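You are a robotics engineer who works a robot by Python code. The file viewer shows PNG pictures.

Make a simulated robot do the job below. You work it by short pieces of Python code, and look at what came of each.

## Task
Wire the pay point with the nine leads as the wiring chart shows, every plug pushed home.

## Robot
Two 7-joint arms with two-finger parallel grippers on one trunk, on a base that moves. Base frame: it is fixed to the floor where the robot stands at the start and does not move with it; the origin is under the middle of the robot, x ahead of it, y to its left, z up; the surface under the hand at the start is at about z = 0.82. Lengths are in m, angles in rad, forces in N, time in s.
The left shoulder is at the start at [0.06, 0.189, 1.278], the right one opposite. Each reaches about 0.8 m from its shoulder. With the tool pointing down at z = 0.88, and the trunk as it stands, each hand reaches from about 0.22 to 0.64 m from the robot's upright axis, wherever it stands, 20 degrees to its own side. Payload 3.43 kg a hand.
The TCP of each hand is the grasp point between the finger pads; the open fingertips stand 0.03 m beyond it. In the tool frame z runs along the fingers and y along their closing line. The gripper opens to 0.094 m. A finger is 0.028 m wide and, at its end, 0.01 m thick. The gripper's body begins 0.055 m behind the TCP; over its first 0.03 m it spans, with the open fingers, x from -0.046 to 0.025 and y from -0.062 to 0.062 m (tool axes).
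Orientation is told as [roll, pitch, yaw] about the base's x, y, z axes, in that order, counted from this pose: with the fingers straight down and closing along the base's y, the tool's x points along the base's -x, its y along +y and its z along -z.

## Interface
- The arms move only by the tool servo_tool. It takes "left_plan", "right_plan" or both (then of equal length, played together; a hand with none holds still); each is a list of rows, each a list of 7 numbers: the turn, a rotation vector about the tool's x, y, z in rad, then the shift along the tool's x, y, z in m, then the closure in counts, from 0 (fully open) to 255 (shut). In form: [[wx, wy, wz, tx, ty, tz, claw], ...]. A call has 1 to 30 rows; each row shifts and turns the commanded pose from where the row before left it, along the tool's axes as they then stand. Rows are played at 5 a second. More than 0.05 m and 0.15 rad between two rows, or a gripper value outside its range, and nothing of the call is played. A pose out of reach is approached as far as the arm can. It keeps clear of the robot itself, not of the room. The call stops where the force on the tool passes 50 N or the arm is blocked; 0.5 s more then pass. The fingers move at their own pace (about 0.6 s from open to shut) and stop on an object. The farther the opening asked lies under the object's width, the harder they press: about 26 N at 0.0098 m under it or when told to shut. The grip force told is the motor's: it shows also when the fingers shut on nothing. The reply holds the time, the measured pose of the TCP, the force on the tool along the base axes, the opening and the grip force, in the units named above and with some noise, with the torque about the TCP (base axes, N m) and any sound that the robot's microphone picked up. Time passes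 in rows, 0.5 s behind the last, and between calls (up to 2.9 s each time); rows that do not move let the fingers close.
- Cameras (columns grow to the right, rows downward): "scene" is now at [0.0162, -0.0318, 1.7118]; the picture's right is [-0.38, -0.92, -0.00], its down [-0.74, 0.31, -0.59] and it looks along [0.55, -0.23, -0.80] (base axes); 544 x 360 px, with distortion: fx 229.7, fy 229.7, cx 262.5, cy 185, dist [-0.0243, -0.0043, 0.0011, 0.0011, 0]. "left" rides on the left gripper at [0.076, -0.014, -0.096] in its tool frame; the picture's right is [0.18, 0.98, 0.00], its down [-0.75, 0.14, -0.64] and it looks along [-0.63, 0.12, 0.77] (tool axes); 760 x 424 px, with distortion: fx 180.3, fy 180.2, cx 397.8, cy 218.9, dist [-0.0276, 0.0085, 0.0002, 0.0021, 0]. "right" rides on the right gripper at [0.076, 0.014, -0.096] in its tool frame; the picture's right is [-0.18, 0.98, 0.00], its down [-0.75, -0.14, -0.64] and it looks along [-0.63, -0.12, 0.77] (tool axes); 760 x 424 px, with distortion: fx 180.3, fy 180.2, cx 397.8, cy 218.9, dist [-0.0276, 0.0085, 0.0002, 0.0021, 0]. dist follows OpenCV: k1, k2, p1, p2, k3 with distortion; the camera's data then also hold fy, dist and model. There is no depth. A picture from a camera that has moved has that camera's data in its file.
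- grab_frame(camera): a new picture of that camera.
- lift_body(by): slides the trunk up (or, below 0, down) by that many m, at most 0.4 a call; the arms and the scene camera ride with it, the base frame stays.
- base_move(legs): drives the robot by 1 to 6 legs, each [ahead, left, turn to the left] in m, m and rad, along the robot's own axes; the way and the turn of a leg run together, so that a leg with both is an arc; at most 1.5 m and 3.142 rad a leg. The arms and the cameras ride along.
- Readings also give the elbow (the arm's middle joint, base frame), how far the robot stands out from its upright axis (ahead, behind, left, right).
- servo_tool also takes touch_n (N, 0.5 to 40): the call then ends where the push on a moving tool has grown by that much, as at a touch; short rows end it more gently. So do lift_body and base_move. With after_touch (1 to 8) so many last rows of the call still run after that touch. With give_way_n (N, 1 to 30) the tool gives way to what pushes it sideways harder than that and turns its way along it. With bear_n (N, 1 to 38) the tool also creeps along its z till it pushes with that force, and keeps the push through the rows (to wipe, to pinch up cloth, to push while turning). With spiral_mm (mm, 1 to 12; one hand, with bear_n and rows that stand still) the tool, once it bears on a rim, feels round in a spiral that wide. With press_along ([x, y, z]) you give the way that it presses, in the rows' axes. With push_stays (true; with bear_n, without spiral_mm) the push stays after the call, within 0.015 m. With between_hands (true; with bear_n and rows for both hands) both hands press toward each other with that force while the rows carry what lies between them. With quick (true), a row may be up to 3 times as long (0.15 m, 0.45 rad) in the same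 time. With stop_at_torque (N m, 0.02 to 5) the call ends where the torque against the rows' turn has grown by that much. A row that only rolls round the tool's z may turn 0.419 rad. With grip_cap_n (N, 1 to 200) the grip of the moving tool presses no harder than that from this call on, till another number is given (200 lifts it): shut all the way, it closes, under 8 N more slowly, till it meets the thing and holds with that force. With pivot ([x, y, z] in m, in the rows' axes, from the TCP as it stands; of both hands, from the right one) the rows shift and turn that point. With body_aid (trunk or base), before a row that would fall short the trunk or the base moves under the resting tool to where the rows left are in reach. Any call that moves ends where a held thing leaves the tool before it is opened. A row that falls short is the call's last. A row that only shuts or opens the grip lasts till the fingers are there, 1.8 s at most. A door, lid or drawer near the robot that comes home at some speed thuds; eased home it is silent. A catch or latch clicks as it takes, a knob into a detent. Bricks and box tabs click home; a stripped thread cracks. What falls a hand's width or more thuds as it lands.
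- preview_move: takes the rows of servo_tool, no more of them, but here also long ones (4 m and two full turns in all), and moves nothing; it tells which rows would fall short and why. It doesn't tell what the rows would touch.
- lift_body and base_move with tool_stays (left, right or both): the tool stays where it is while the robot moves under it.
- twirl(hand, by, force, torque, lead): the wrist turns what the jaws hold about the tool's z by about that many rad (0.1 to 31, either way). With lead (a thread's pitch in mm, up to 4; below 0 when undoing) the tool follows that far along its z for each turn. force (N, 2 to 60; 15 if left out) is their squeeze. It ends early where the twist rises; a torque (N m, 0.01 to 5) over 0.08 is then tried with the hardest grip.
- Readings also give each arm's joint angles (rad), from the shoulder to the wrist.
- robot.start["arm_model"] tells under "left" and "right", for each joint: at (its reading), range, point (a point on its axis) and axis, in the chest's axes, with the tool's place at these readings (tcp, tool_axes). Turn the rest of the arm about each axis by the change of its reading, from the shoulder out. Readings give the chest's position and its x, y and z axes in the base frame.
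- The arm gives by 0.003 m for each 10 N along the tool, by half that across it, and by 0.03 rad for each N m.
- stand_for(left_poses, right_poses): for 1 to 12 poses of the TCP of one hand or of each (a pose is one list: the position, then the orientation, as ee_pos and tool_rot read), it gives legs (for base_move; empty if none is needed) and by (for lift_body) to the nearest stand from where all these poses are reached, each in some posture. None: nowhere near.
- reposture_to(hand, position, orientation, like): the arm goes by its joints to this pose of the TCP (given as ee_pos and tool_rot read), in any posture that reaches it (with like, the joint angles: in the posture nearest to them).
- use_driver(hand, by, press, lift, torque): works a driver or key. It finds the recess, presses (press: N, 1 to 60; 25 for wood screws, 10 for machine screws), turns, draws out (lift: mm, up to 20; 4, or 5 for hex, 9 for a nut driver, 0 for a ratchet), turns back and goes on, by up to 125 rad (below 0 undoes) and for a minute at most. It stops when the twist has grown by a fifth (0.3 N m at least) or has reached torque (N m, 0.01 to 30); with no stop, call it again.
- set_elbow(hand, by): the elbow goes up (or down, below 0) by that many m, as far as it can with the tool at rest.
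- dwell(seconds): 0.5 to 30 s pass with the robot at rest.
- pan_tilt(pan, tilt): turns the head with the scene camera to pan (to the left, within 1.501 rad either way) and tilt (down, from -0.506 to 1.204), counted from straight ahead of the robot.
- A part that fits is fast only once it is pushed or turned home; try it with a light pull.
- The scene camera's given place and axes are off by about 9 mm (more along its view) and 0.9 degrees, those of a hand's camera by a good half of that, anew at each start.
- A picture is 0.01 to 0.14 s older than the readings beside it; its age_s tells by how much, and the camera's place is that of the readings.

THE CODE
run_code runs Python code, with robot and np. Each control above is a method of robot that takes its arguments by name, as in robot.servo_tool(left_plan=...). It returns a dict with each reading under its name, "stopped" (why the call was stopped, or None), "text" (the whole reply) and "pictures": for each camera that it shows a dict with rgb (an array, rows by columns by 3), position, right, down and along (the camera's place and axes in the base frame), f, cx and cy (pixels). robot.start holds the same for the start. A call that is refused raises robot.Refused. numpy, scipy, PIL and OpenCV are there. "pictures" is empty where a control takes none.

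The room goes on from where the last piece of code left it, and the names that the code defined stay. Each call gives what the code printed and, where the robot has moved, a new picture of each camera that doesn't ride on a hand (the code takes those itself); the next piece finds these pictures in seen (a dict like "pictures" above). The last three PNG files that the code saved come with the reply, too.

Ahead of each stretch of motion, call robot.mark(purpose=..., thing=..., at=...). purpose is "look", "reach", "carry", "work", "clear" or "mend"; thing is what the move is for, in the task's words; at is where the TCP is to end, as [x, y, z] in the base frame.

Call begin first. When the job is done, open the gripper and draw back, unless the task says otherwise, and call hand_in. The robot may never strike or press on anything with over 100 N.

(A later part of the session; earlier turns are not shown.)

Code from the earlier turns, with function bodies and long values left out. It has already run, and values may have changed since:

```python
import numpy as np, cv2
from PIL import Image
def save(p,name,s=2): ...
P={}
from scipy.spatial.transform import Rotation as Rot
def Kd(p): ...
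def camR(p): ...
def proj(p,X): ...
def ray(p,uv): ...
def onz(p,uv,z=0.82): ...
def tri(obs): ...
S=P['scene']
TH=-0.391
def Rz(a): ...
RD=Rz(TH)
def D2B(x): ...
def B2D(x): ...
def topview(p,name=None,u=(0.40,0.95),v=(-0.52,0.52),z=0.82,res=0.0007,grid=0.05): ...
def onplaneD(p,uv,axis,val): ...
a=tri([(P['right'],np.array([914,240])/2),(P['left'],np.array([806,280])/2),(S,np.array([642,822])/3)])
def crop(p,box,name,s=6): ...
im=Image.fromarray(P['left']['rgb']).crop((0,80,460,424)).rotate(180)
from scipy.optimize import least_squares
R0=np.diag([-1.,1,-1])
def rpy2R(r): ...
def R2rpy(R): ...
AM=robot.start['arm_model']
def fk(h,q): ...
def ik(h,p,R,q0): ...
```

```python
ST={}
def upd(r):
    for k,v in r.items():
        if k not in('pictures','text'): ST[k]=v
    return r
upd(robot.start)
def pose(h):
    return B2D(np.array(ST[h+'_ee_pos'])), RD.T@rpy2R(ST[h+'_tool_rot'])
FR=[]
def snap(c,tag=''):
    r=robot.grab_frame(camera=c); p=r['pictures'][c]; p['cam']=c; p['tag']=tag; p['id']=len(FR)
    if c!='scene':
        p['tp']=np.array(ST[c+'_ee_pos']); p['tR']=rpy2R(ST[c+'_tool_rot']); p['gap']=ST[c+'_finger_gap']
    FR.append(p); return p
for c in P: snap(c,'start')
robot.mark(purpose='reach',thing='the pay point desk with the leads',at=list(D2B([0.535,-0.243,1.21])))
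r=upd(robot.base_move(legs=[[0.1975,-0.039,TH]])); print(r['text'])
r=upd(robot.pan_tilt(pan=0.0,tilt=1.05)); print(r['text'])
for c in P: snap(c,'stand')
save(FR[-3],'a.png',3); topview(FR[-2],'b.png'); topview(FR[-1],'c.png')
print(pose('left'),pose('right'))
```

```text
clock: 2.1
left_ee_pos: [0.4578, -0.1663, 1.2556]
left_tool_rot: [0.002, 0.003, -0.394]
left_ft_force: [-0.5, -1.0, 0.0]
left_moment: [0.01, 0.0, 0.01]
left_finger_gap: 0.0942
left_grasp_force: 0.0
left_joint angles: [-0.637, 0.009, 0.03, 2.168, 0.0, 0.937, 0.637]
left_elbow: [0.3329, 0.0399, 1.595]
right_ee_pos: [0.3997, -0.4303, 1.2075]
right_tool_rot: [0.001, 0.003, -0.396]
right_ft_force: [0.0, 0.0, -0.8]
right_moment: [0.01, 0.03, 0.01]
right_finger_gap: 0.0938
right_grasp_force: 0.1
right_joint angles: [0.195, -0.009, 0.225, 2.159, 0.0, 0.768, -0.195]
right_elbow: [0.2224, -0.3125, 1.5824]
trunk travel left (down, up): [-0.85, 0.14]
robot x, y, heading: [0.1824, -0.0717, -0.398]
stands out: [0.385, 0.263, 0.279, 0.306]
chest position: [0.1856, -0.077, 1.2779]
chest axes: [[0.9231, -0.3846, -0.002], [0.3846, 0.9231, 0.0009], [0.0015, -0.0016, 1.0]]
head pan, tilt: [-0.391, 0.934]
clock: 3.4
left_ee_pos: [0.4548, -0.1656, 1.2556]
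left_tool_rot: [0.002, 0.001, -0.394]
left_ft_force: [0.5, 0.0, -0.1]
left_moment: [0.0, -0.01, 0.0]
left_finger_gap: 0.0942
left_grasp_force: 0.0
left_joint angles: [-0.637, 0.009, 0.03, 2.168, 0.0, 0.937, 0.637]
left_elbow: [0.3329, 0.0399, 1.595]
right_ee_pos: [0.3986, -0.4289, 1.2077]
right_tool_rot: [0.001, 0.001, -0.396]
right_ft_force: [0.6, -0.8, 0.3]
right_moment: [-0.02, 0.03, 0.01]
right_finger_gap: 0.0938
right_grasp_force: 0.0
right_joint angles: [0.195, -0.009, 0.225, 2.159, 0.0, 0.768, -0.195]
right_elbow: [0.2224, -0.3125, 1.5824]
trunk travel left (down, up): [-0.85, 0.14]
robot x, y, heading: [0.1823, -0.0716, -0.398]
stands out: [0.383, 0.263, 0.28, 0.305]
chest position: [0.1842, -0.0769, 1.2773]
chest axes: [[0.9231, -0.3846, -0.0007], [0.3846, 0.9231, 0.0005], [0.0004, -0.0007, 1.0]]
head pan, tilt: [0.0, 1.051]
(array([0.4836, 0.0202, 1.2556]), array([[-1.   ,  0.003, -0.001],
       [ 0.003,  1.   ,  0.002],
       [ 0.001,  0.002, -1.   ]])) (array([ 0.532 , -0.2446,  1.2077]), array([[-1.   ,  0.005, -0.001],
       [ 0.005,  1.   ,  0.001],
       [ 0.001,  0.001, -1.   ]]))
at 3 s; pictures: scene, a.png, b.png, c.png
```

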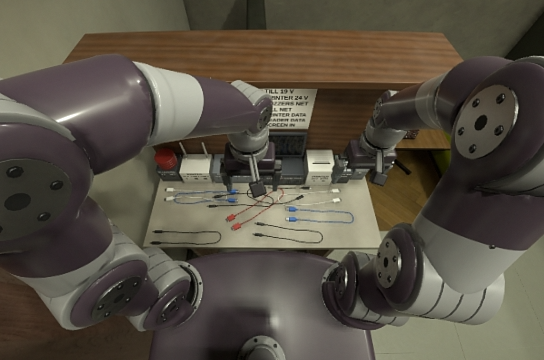

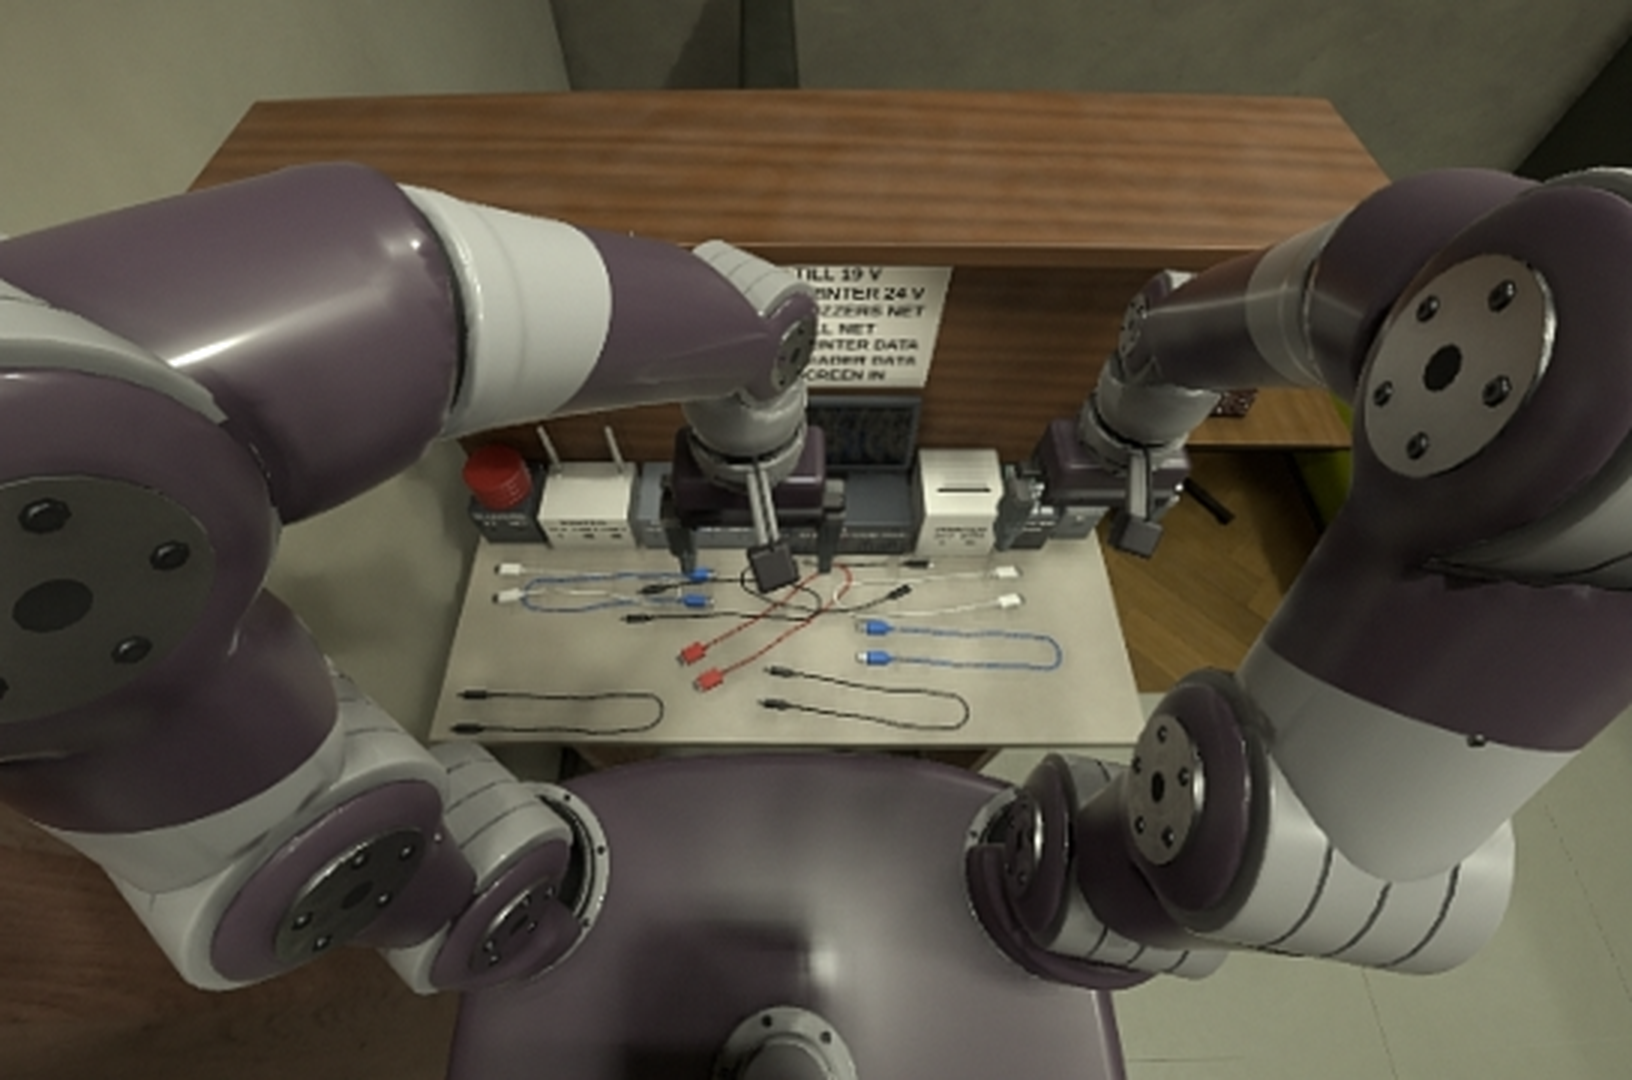

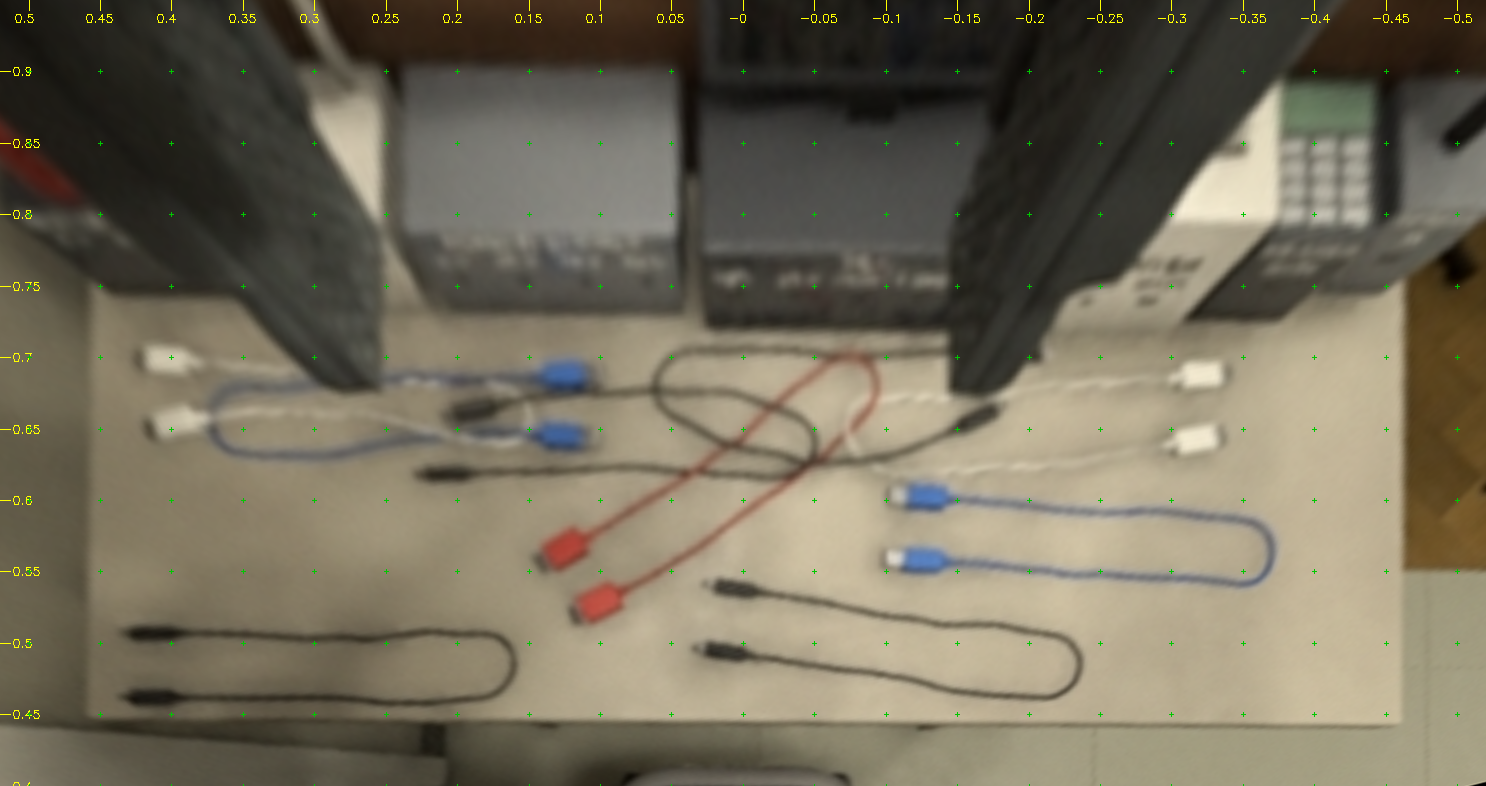

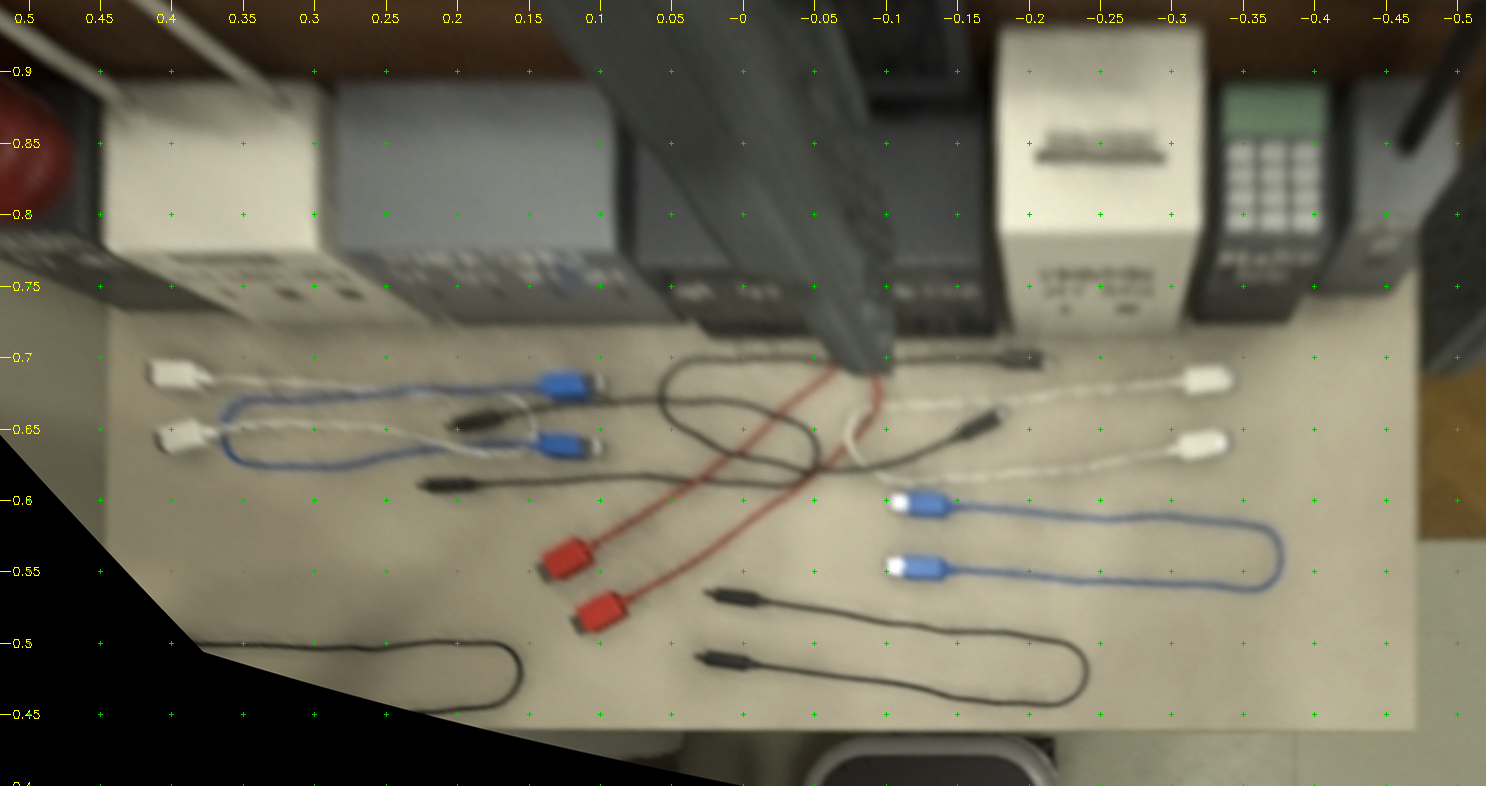

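```python
from scipy.spatial.transform import Slerp
def YR(yaw,pitch=0,roll=0): return rpy2R([roll,pitch,yaw])
def g2c(g): return float(np.clip(255*(1-g/0.0942),0,255))
CLAW={'left':0.,'right':0.}
def yawof(R): return R2rpy(R)[2]
def dense(h,wps,start=None,rnd=0.03):
    # wps: list of (pos, R or None, claw or None) in desk axes
    p,R=start if start is not None else pose(h); c=CLAW[h]
    Ps=[np.array(p,float)];Rs=[R];Cs=[c]
    for w in wps:
        Ps.append(np.array(w[0],float)); Rs.append(Rs[-1] if w[1] is None else w[1]); Cs.append(Cs[-1] if len(w)<3 or w[2] is None else w[2])
    E=[R2rpy(R) for R in Rs]
    for i in range(1,len(E)): E[i][2]=E[i-1][2]+(E[i][2]-E[i-1][2]+np.pi)%(2*np.pi)-np.pi if abs(E[i][2]-E[i-1][2])>np.pi+0.5 else E[i][2]
    V=np.array([np.r_[a,b,c] for a,b,c in zip(Ps,E,Cs)])
    out=[V[0]]
    for i in range(1,len(V)-1):
        l0=np.linalg.norm(V[i,:3]-V[i-1,:3]); l1=np.linalg.norm(V[i+1,:3]-V[i,:3])
        a=V[i]+(V[i-1]-V[i])*min(0.45,rnd/max(l0,1e-6)); b=V[i]+(V[i+1]-V[i])*min(0.45,rnd/max(l1,1e-6))
        for t in np.linspace(0,1,12): out.append((1-t)**2*a+2*t*(1-t)*V[i]+t*t*b)
    out.append(V[-1]); return np.array(out)
def plen(Dn,step,rstep):
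    d=np.diff(Dn,axis=0)
    return np.r_[0,np.cumsum(np.maximum(np.maximum(np.linalg.norm(d[:,:3],axis=1)/step,np.linalg.norm(d[:,3:6],axis=1)/rstep),1e-6))]
def rows_from(Dn,n,step,rstep):
    s=plen(Dn,step,rstep)
    w=np.ones(n)
    if n>=4: w[0]=0.5; w[-1]=0.4
    if n>=7: w[-2]=0.75; w[1]=0.85
    t=np.r_[0,np.cumsum(w)]/w.sum()*s[-1]
    Q=np.stack([np.interp(t,s,Dn[:,k]) for k in range(7)],1)
    rows=[]
    for a,b in zip(Q[:-1],Q[1:]):
        Ra=rpy2R(a[3:6]); Rb=rpy2R(b[3:6])
        rows.append([*map(float,Rot.from_matrix(Ra.T@Rb).as_rotvec()),*map(float,Ra.T@(b[:3]-a[:3])),float(np.clip(b[6],0,255))])
    return rows
def show(h,goal=None):
    p,R=pose(h); s=f"{h}: p={p} rpy={R2rpy(R)} F={np.round(B2D(ST[h+'_ft_force']),1)} M={np.round(B2D(ST[h+'_moment']),2)} gap={ST[h+'_finger_gap']} gf={ST[h+'_grasp_force']}"
    if goal is not None: s+=f" err_mm={np.round((p-goal)*1000,1)}"
    print(s)
def extra(r):
    keys=('clock','left_','right_','trunk travel','robot x','stands out','chest ','head pan')
    t=[l for l in r['text'].split('\n') if not l.startswith(keys)]
    if t or r['stopped']: print('  >>',r['stopped'],'|',' | '.join(t))
def move(left=None,right=None,step=0.035,rstep=0.14,hold=0,rnd=0.03,dry=False,**kw):
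    W={h:w for h,w in(('left',left),('right',right)) if w}
    Dn={h:dense(h,w,rnd=rnd) for h,w in W.items()}
    L=max(plen(d,step,rstep)[-1] for d in Dn.values())
    n=int(np.ceil(L)); n=max(1,n+(2 if n>=5 else (2 if n>=3 else 0)))
    plans={h+'_plan':rows_from(d,n,step,rstep) for h,d in Dn.items()}
    for k in plans: plans[k]+= [[0,0,0,0,0,0,plans[k][-1][6]]]*hold
    n+=hold
    if dry:
        print(n,'rows'); print(robot.preview_move(**{k:v[:30] for k,v in plans.items()})['text']); return
    for i in range(0,n,30):
        r=upd(robot.servo_tool(**{k:v[i:i+30] for k,v in plans.items()},**kw)); extra(r)
        if r['stopped']: break
    for h in W:
        CLAW[h]=plans[h+'_plan'][-1][6]; show(h,Dn[h][-1,:3])
    return r
def mark(purpose,thing,at): robot.mark(purpose=purpose,thing=thing,at=[float(x) for x in D2B(at)])
WL=[([0.60,0.24,0.97],YR(0),0)]; WR=[([0.60,-0.08,0.97],YR(0),0)]
move(WL,WR,dry=True)
mark('reach','the leads in the back row',[0.60,0.24,0.97])
r=move(WL,WR); print(r['text'])
for c in P: snap(c,'low1')
def up(p,name,s=2,box=None):
    im=Image.fromarray(p['rgb'])
    if box: im=im.crop(box)
    im=im.rotate(180); im.resize((im.width*s,im.height*s),Image.BICUBIC).save(name)
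topview(FR[-2],'a.png',u=(0.55,0.85),v=(-0.05,0.5),res=0.0004); topview(FR[-1],'b.png',u=(0.55,0.85),v=(-0.4,0.2),res=0.0004); up(FR[-1],'c.png')
```

```text
13 rows
every row is in reach
  >> None | left joints allow a turn about the tool's z of: [2.793, -3.142] | right joints allow a turn about the tool's z of: [2.618, -3.316]
left: p=[0.5998 0.2409 0.9711] rpy=[ 0.     0.001 -0.003] F=[0.2 1.  0.3] M=[0.01 0.02 0.01] gap=0.0942 gf=0.0 err_mm=[-0.2  0.9  1.1]
right: p=[ 0.5991 -0.0802  0.9704] rpy=[-0.     0.001 -0.005] F=[-0.2 -0.8 -0.2] M=[ 0.02 -0.03  0.01] gap=0.0938 gf=0.1 err_mm=[-0.9 -0.2  0.4]
clock: 7.0
left_ee_pos: [0.6463, -0.0059, 0.9711]
left_tool_rot: [0.0, 0.001, -0.394]
left_ft_force: [0.6, 0.8, 0.3]
left_moment: [0.02, 0.01, 0.01]
left_finger_gap: 0.0942
left_grasp_force: 0.0
left_joint angles: [0.152, 0.714, 0.391, 1.861, -0.003, 0.175, -0.148]
left_elbow: [0.5656, 0.0131, 1.4341]
right_ee_pos: [0.5233, -0.3025, 0.9704]
right_tool_rot: [0.0, 0.001, -0.396]
right_ft_force: [-0.5, -0.7, -0.2]
right_moment: [0.01, -0.04, 0.01]
right_finger_gap: 0.0938
right_grasp_force: 0.1
right_joint angles: [-0.311, 0.686, 0.48, 1.74, 0.002, 0.236, 0.309]
right_elbow: [0.4243, -0.296, 1.4301]
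left joints allow a turn about the tool's z of: [2.793, -3.142]
right joints allow a turn about the tool's z of: [2.618, -3.316]
trunk travel left (down, up): [-0.85, 0.14]
robot x, y, heading: [0.1823, -0.0716, -0.398]
stands out: [0.45, 0.263, 0.303, 0.271]
chest position: [0.1865, -0.0746, 1.2786]
chest axes: [[0.9231, -0.3846, -0.0019], [0.3846, 0.9231, -0.0006], [0.002, -0.0002, 1.0]]
head pan, tilt: [0.0, 1.051]
at 7 s; pictures: scene, a.png, b.png, c.png
```

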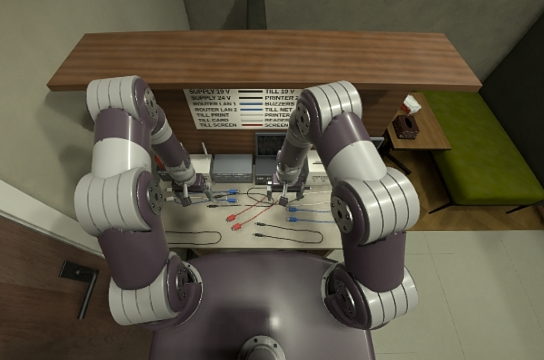

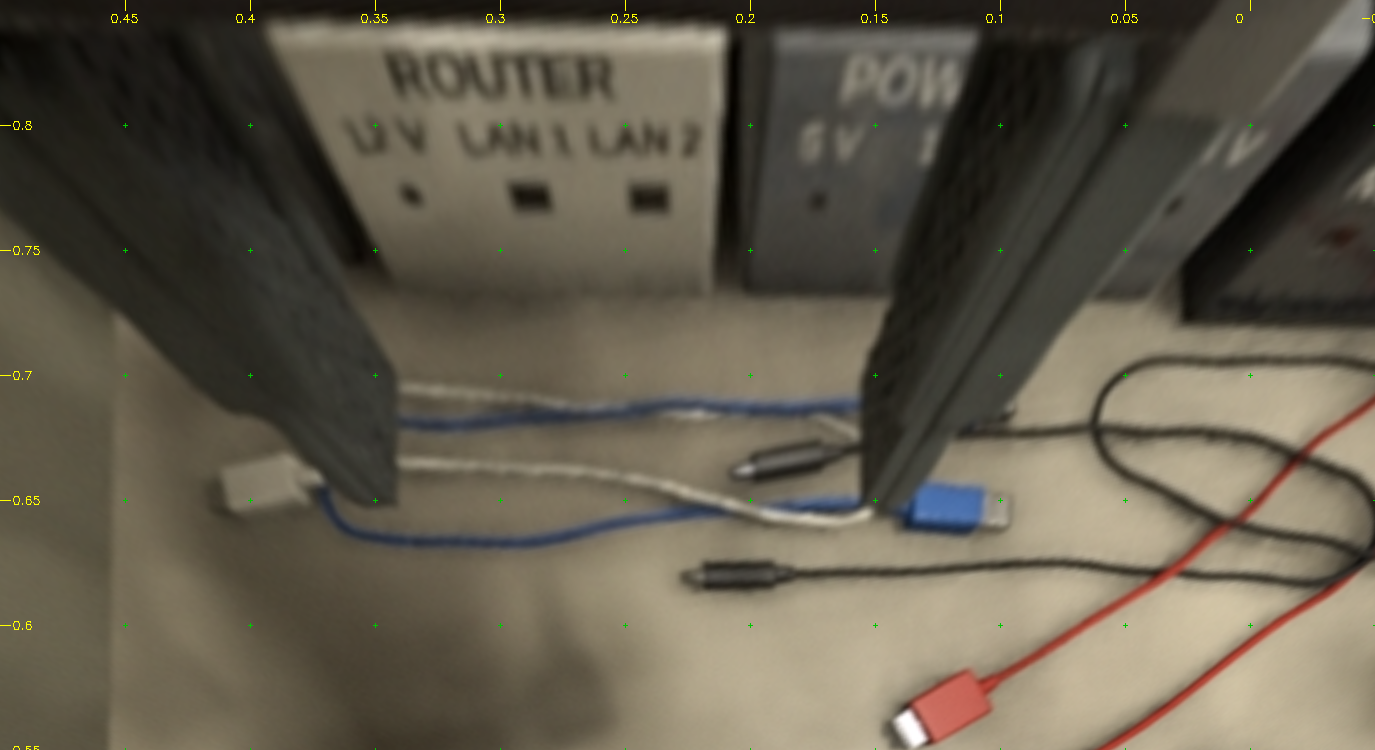

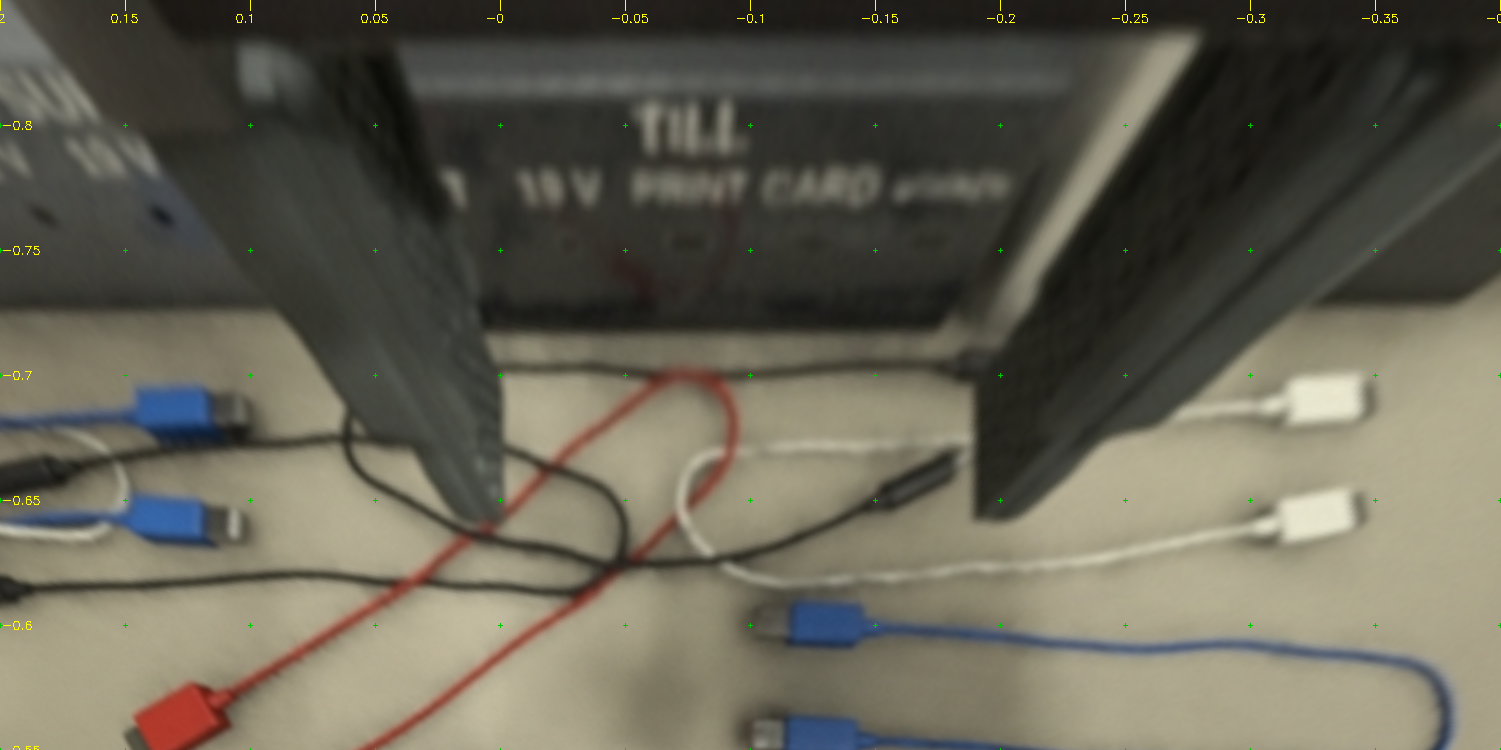

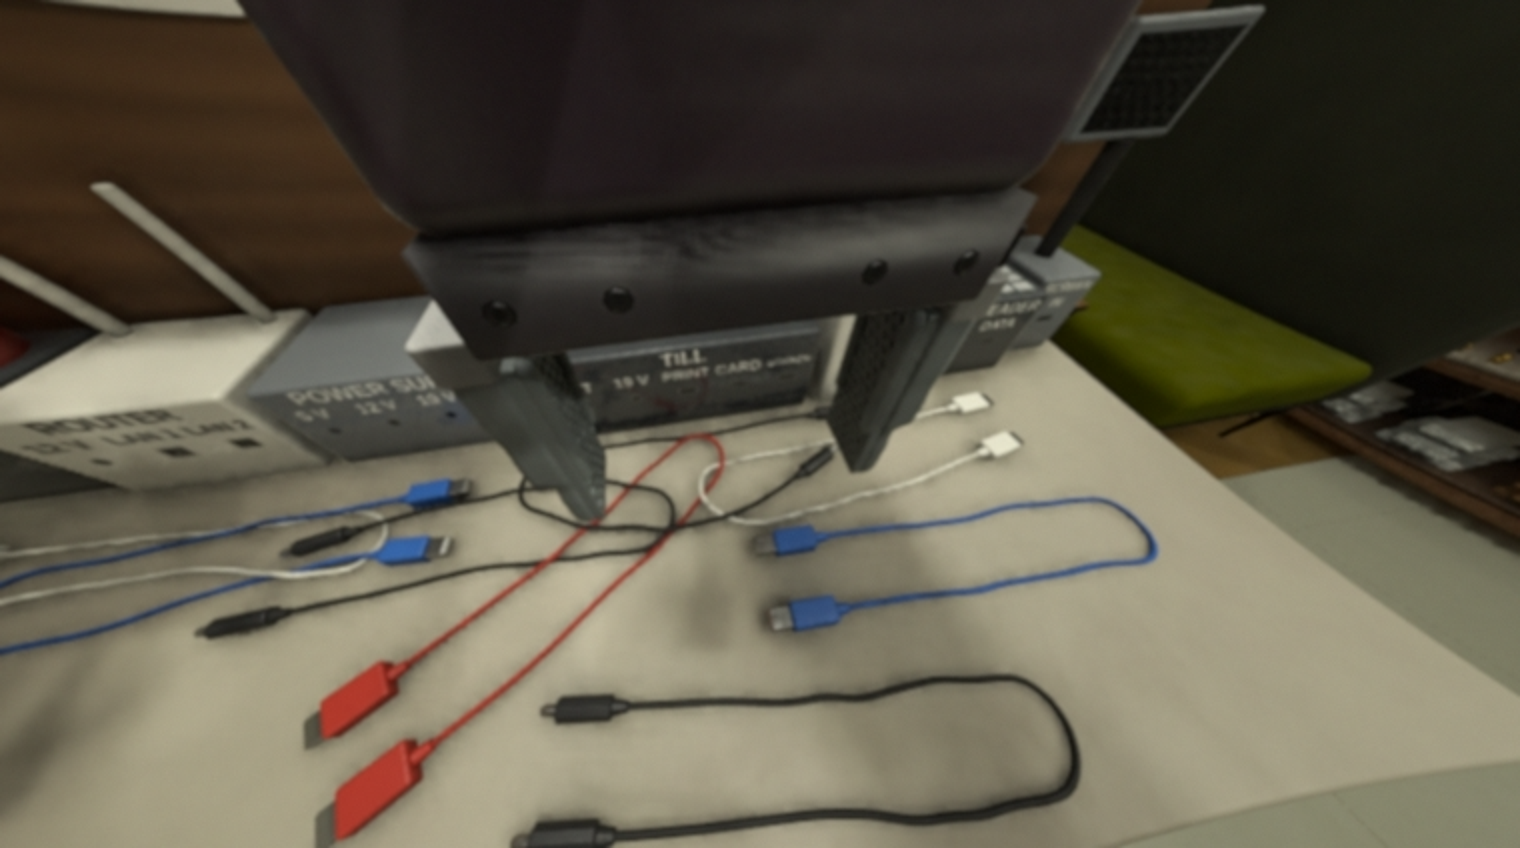

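```python
def snapn(c,tag='',n=5):
    ps=[robot.grab_frame(camera=c)['pictures'][c] for i in range(n)]
    p=dict(ps[-1]); 
    p['f32']=np.mean([q['rgb'].astype(np.float32) for q in ps],0); p['rgb']=np.clip(p['f32']+.5,0,255).astype(np.uint8)
    p['poss']=np.array([q['position'] for q in ps])
    for k in('position','right','down','along'): p[k]=np.mean([q[k] for q in ps],0)
    p['cam']=c; p['tag']=tag; p['id']=len(FR)
    if c!='scene':
        p['tp']=np.array(ST[c+'_ee_pos']); p['tR']=rpy2R(ST[c+'_tool_rot']); p['gap']=ST[c+'_finger_gap']
    FR.append(p); return p
L=snapn('left','low1',8); R_=snapn('right','low1',8); S2=snapn('scene','low1',4)
print(L['poss'],R_['poss'])
for p in FR:
    if p['cam']!='scene': print(p['id'],p['cam'],p['tR'].T@(p['position']-p['tp']),(p['tR'].T@camR(p)).T.ravel())
r=robot.grab_frame(camera='left'); print(r['text'],r['taken'])
print(np.abs(FR[7]['rgb'].astype(float)-L['f32']).mean())
a=tri([(S,np.array([262,233])/3),(S2,np.array([46.5,86.5]))]);print('shelf corner',B2D(a[0]),a[1])
a=tri([(S,np.array([350,130])/3),(S2,np.array([84,34]))]);print('shelf corner',B2D(a[0]),a[1])
def faceview(p,u,name=None,v=(-0.48,0.48),z=(0.80,0.93),res=0.0006,gain=1.0,grid=0.01):
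    zs=np.arange(z[1],z[0],-res); vs=np.arange(v[1],v[0],-res)
    V,Z=np.meshgrid(vs,zs); X=D2B(np.stack([np.full_like(V,u),V,Z],-1))
    uv=proj(p,X).astype(np.float32)
    im=cv2.remap(p.get('f32',p['rgb'].astype(np.float32)),uv[...,0],uv[...,1],cv2.INTER_CUBIC)
    im=np.ascontiguousarray(np.clip(im*gain,0,255).astype(np.uint8))
    if grid:
        for a in np.arange(np.ceil(z[0]/grid)*grid,z[1],grid):
            r=int(round((z[1]-a)/res)); cv2.line(im,(0,r),(10,r),(255,255,0),1); cv2.putText(im,'%.2f'%a,(12,r+4),0,0.35,(255,255,0),1)
        for b in np.arange(np.ceil(v[0]/grid)*grid,v[1],grid):
            c=int(round((v[1]-b)/res)); k=round(b/grid)%(5 if res>0.00025 else 1)==0
            cv2.line(im,(c,0),(c,12 if k else 6),(255,255,0),1)
            if k: cv2.putText(im,'%.2f'%round(b,4),(c-15,24),0,0.35,(255,255,0),1)
    if name: Image.fromarray(im).save(name)
    return im
Image.fromarray(np.vstack([faceview(L,0.732,v=(-0.1,0.47),res=0.0004,gain=1.6),faceview(R_,0.718,v=(-0.47,0.10),res=0.0004,gain=2.2),faceview(R_,0.728,v=(-0.1,0.47),res=0.0004,gain=1.6)])).save('a.png')
up(L,'b.png',2); up(R_,'c.png',6,box=(330,120,620,250))
```

```text
[[0.569  0.0103 1.0682]
 [0.569  0.0103 1.0682]
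 [0.569  0.0103 1.0682]
 [0.569  0.0103 1.0682]
 [0.569  0.0103 1.0682]
 [0.569  0.0103 1.0682]
 [0.569  0.0103 1.0682]
 [0.569  0.0103 1.0682]] [[ 0.458  -0.259   1.0673]
 [ 0.458  -0.259   1.0673]
 [ 0.458  -0.259   1.0673]
 [ 0.458  -0.259   1.0673]
 [ 0.458  -0.259   1.0673]
 [ 0.458  -0.259   1.0673]
 [ 0.458  -0.259   1.0673]
 [ 0.458  -0.259   1.0673]]
1 left [ 0.0772 -0.013  -0.0977] [ 0.1846  0.9828 -0.001  -0.7545  0.141  -0.6409 -0.6298  0.1191  0.7676]
2 right [ 0.076   0.0148 -0.095 ] [-0.1837  0.983   0.0003 -0.7536 -0.1406 -0.6421 -0.6312 -0.1182  0.7666]
4 left [ 0.0767 -0.0138 -0.0969] [ 0.1836  0.983   0.0014 -0.754   0.1417 -0.6414 -0.6307  0.1167  0.7672]
5 right [ 0.0773  0.0151 -0.0963] [-0.1834  0.983   0.0004 -0.7543 -0.1405 -0.6413 -0.6304 -0.1179  0.7673]
7 left [ 0.0777 -0.0147 -0.097 ] [ 0.183   0.9831  0.0004 -0.7537  0.1405 -0.642  -0.6312  0.1172  0.7667]
8 right [ 0.0771  0.0149 -0.0968] [-0.182   0.9833 -0.0003 -0.7543 -0.1398 -0.6414 -0.6308 -0.1165  0.7672]
9 left [ 0.0777 -0.0147 -0.097 ] [ 0.183   0.9831  0.0004 -0.7537  0.1405 -0.642  -0.6312  0.1172  0.7667]
10 right [ 0.0771  0.0149 -0.0968] [-0.182   0.9833 -0.0003 -0.7543 -0.1398 -0.6414 -0.6308 -0.1165  0.7672]
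taken 
2.59635765785336
shelf corner [0.639  0.4671 1.3904] [array([-0.7, -0.5]), array([1. , 0.6])]
shelf corner [0.8214 0.4472 1.406 ] [array([-0.4, -0.4]), array([0.6, 0.5])]
at 7 s; pictures: a.png, b.png, c.png
```

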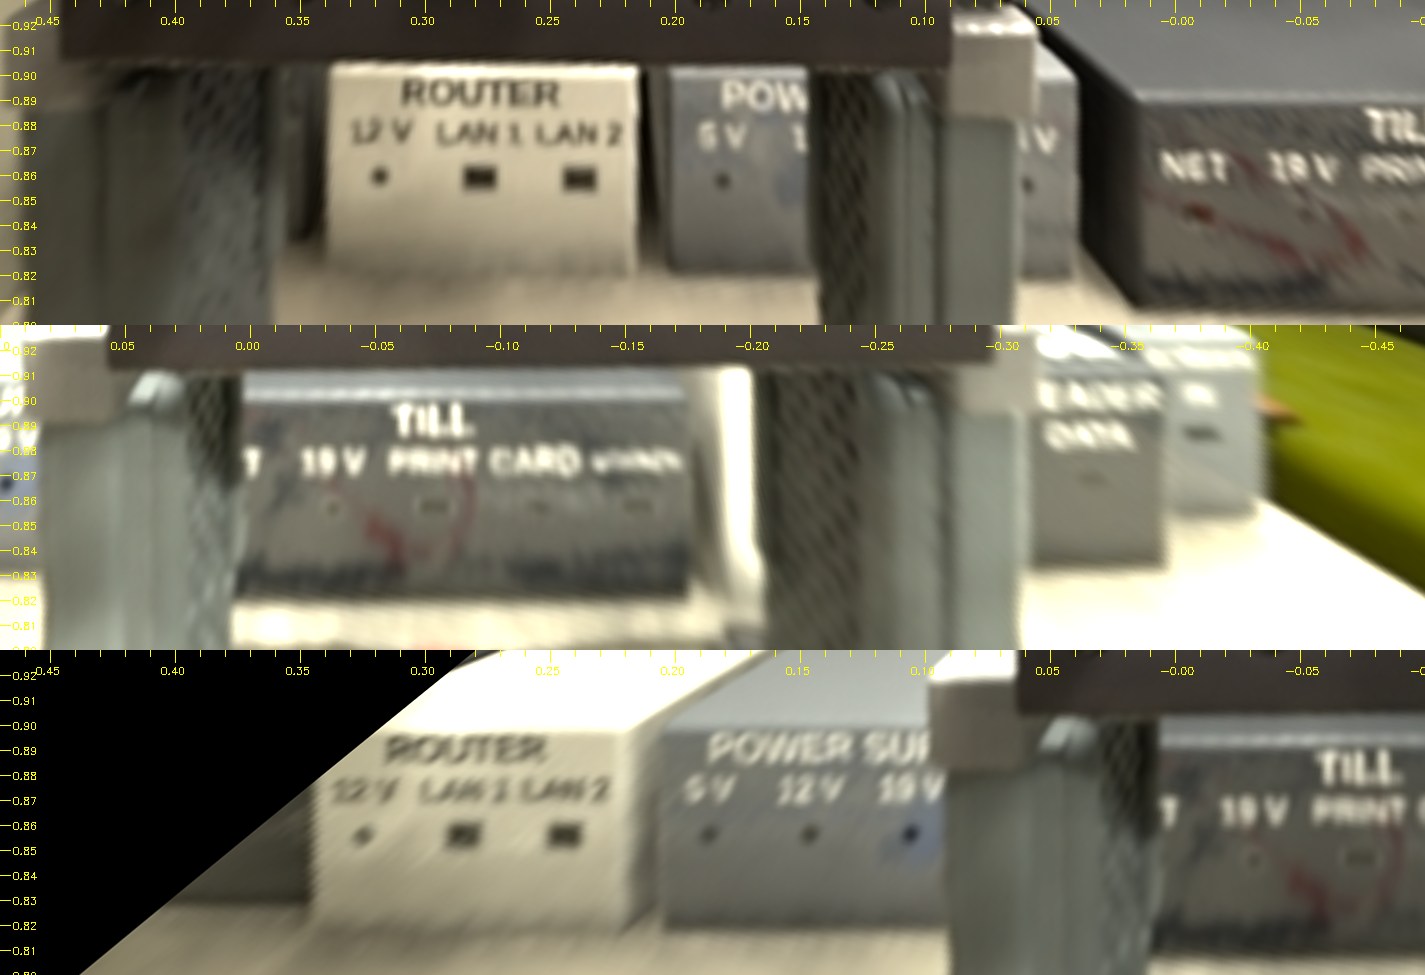

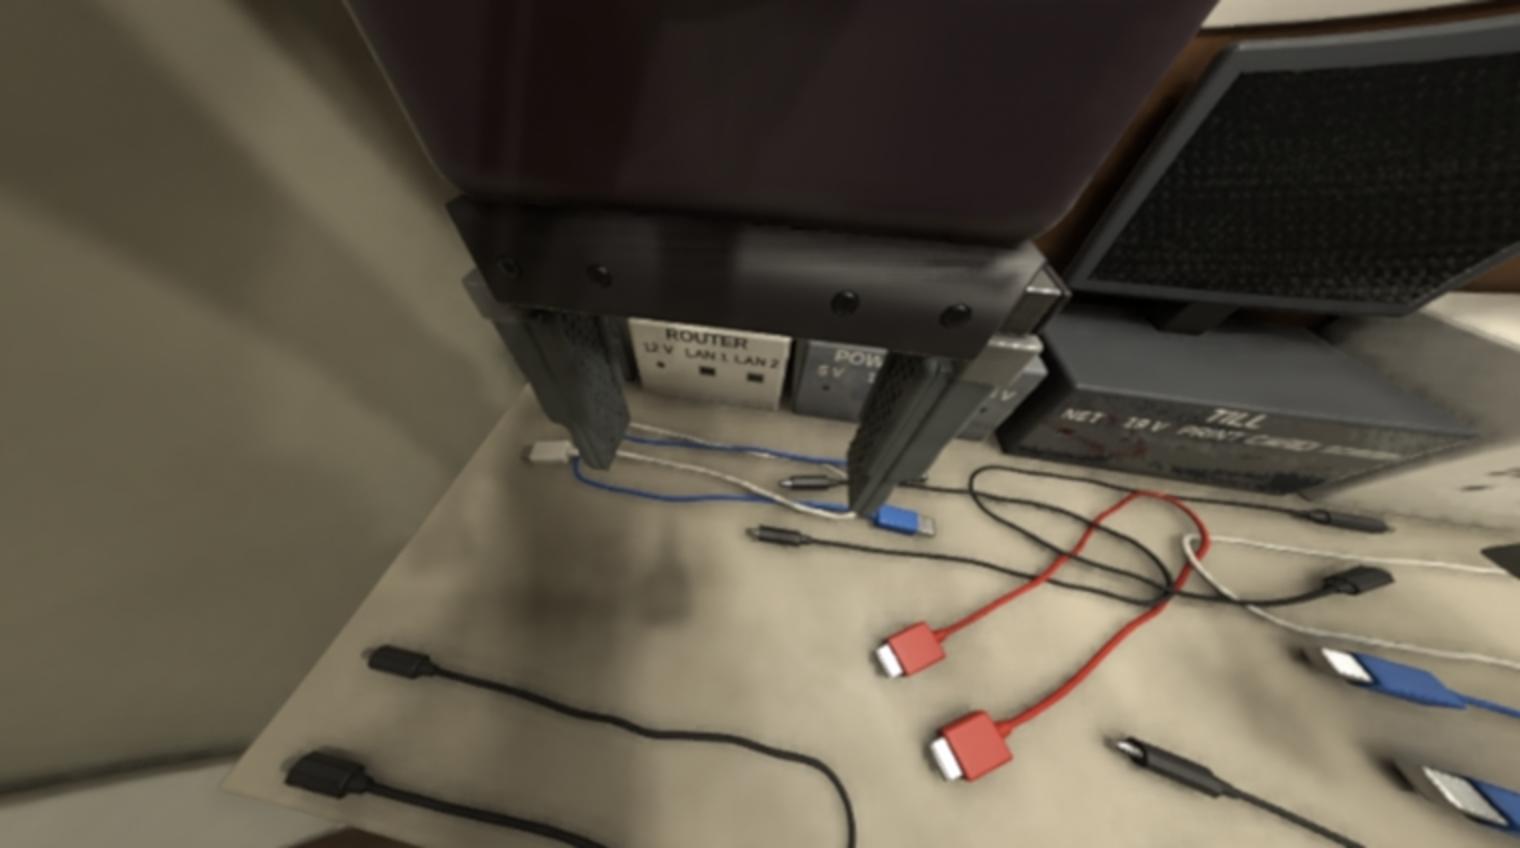

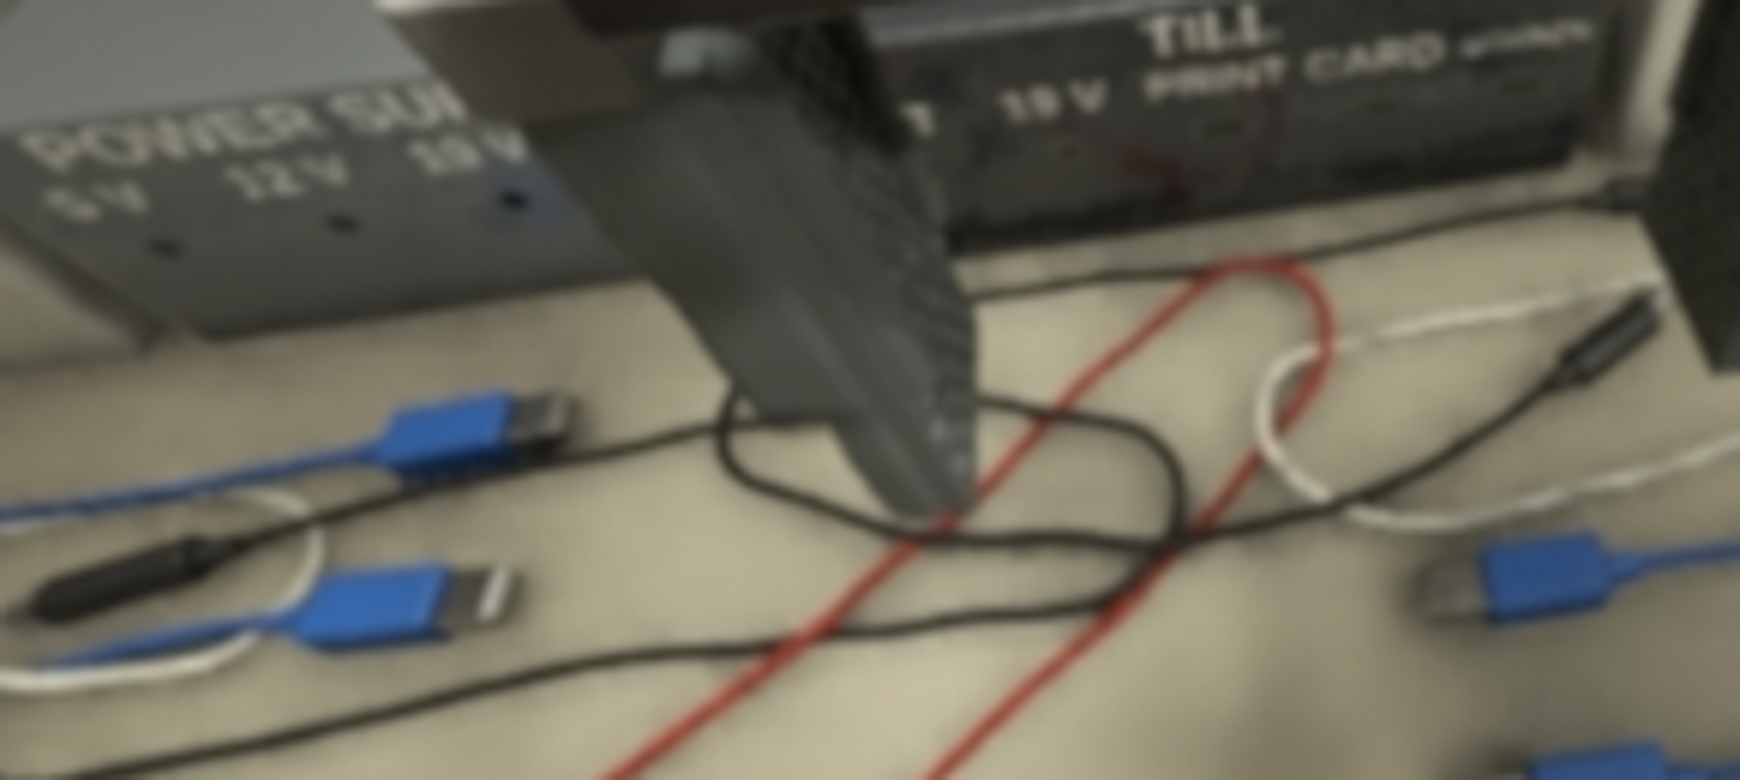

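```python
def shelfclear(q,h,ub,zc):
    _,_,pts=fk(h,q); pts=pts+[ub,0,zc]
    seg=np.concatenate([np.linspace(pts[i],pts[i+1],10) for i in range(2,6)])
    du=np.maximum(0.635-seg[:,0],0); dz=np.maximum(np.maximum(1.365-seg[:,2],seg[:,2]-1.40),0)
    return np.hypot(du,dz).min()
for zc in [1.277,1.21,1.18,1.15]:
    out=[]
    for (u,v,z,yaw) in [(0.72,0.42,0.885,0),(0.70,0.19,0.885,0),(0.70,0.19,0.95,0),(0.70,-0.074,0.885,0),(0.66,-0.165,0.85,-1.2),(0.66,-0.165,0.91,-1.2),(0.46,0.41,0.85,1.57),(0.49,0.0,0.85,1.57),(0.49,0.0,0.97,1.57)]:
        q,e=ik('left',np.array([u-0.2,v,z-zc]),rpy2R([0,0,yaw]),np.array([0.152,0.714,0.391,1.861,0,0.175,-0.148]))
        out.append((round(float(e),3),round(float(shelfclear(q,'left',0.2,zc)),3)))
    print(zc,out)
# nominal mounts from the camera data
def mountR(h):
    s=1 if h=='left' else -1
    return np.mean([p['tR'].T@camR(p) for p in FR if p['cam']==h and p['id'] in (1,2,4,5,7,8)],0)
MR={}
for h in('left','right'):
    u_,s_,v_=np.linalg.svd(mountR(h)); MR[h]=u_@v_
MT={'left':np.array([0.076,-0.014,-0.096]),'right':np.array([0.076,0.014,-0.096])}
def toolpose(p):
    h=p['cam']; R=camR(p)@MR[h].T; return p['position']-R@MT[h],R
for p in FR:
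    if p['cam']!='scene':
        t,R=toolpose(p); print(p['id'],p['cam'],np.round((t-p['tp'])*1000,1),np.round(R2rpy(R)-R2rpy(p['tR']),4))
topview(FR[4],'a.png',u=(0.60,0.74),v=(0.05,0.25),z=0.83,res=0.0002,grid=0.01)
topview(R_,'b.png',u=(0.60,0.74),v=(0.05,0.25),z=0.83,res=0.0002,grid=0.01)
```

```text
1.277 [(0.0, 0.121), (0.0, 0.073), (0.0, 0.041), (0.0, 0.127), (0.0, 0.198), (0.0, 0.14), (0.0, 0.181), (0.0, 0.152), (0.0, 0.145)]
1.21 [(0.0, 0.129), (0.0, 0.089), (0.0, 0.06), (0.0, 0.135), (0.0, 0.192), (0.0, 0.147), (0.0, 0.202), (0.0, 0.176), (0.0, 0.172)]
1.18 [(0.0, 0.136), (0.0, 0.099), (0.0, 0.07), (0.0, 0.141), (0.0, 0.195), (0.0, 0.152), (0.0, 0.202), (0.0, 0.176), (0.0, 0.184)]
1.15 [(0.0, 0.144), (0.0, 0.11), (0.0, 0.081), (0.0, 0.149), (0.0, 0.2), (0.0, 0.159), (0.0, 0.212), (0.0, 0.176), (0.0, 0.195)]
1 left [-1.3  1.2  1.6] [0.0011 0.0009 0.0009]
2 right [ 0.   0.7 -1. ] [-0.0003 -0.0006 -0.0007]
4 left [-0.6  0.4  0.8] [-0.0012 -0.0001 -0.0001]
5 right [-0.9  1.5  0.3] [-0.0002  0.0005 -0.0004]
7 left [-1.8 -0.1  1.1] [ 0.     -0.0008 -0.0008]
8 right [-0.6  1.4  0.8] [0.0005 0.0001 0.0011]
9 left [-1.8 -0.1  1.1] [ 0.     -0.0008 -0.0008]
10 right [-0.6  1.4  0.8] [0.0005 0.0001 0.0011]
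at 7 s; pictures: a.png, b.png
```

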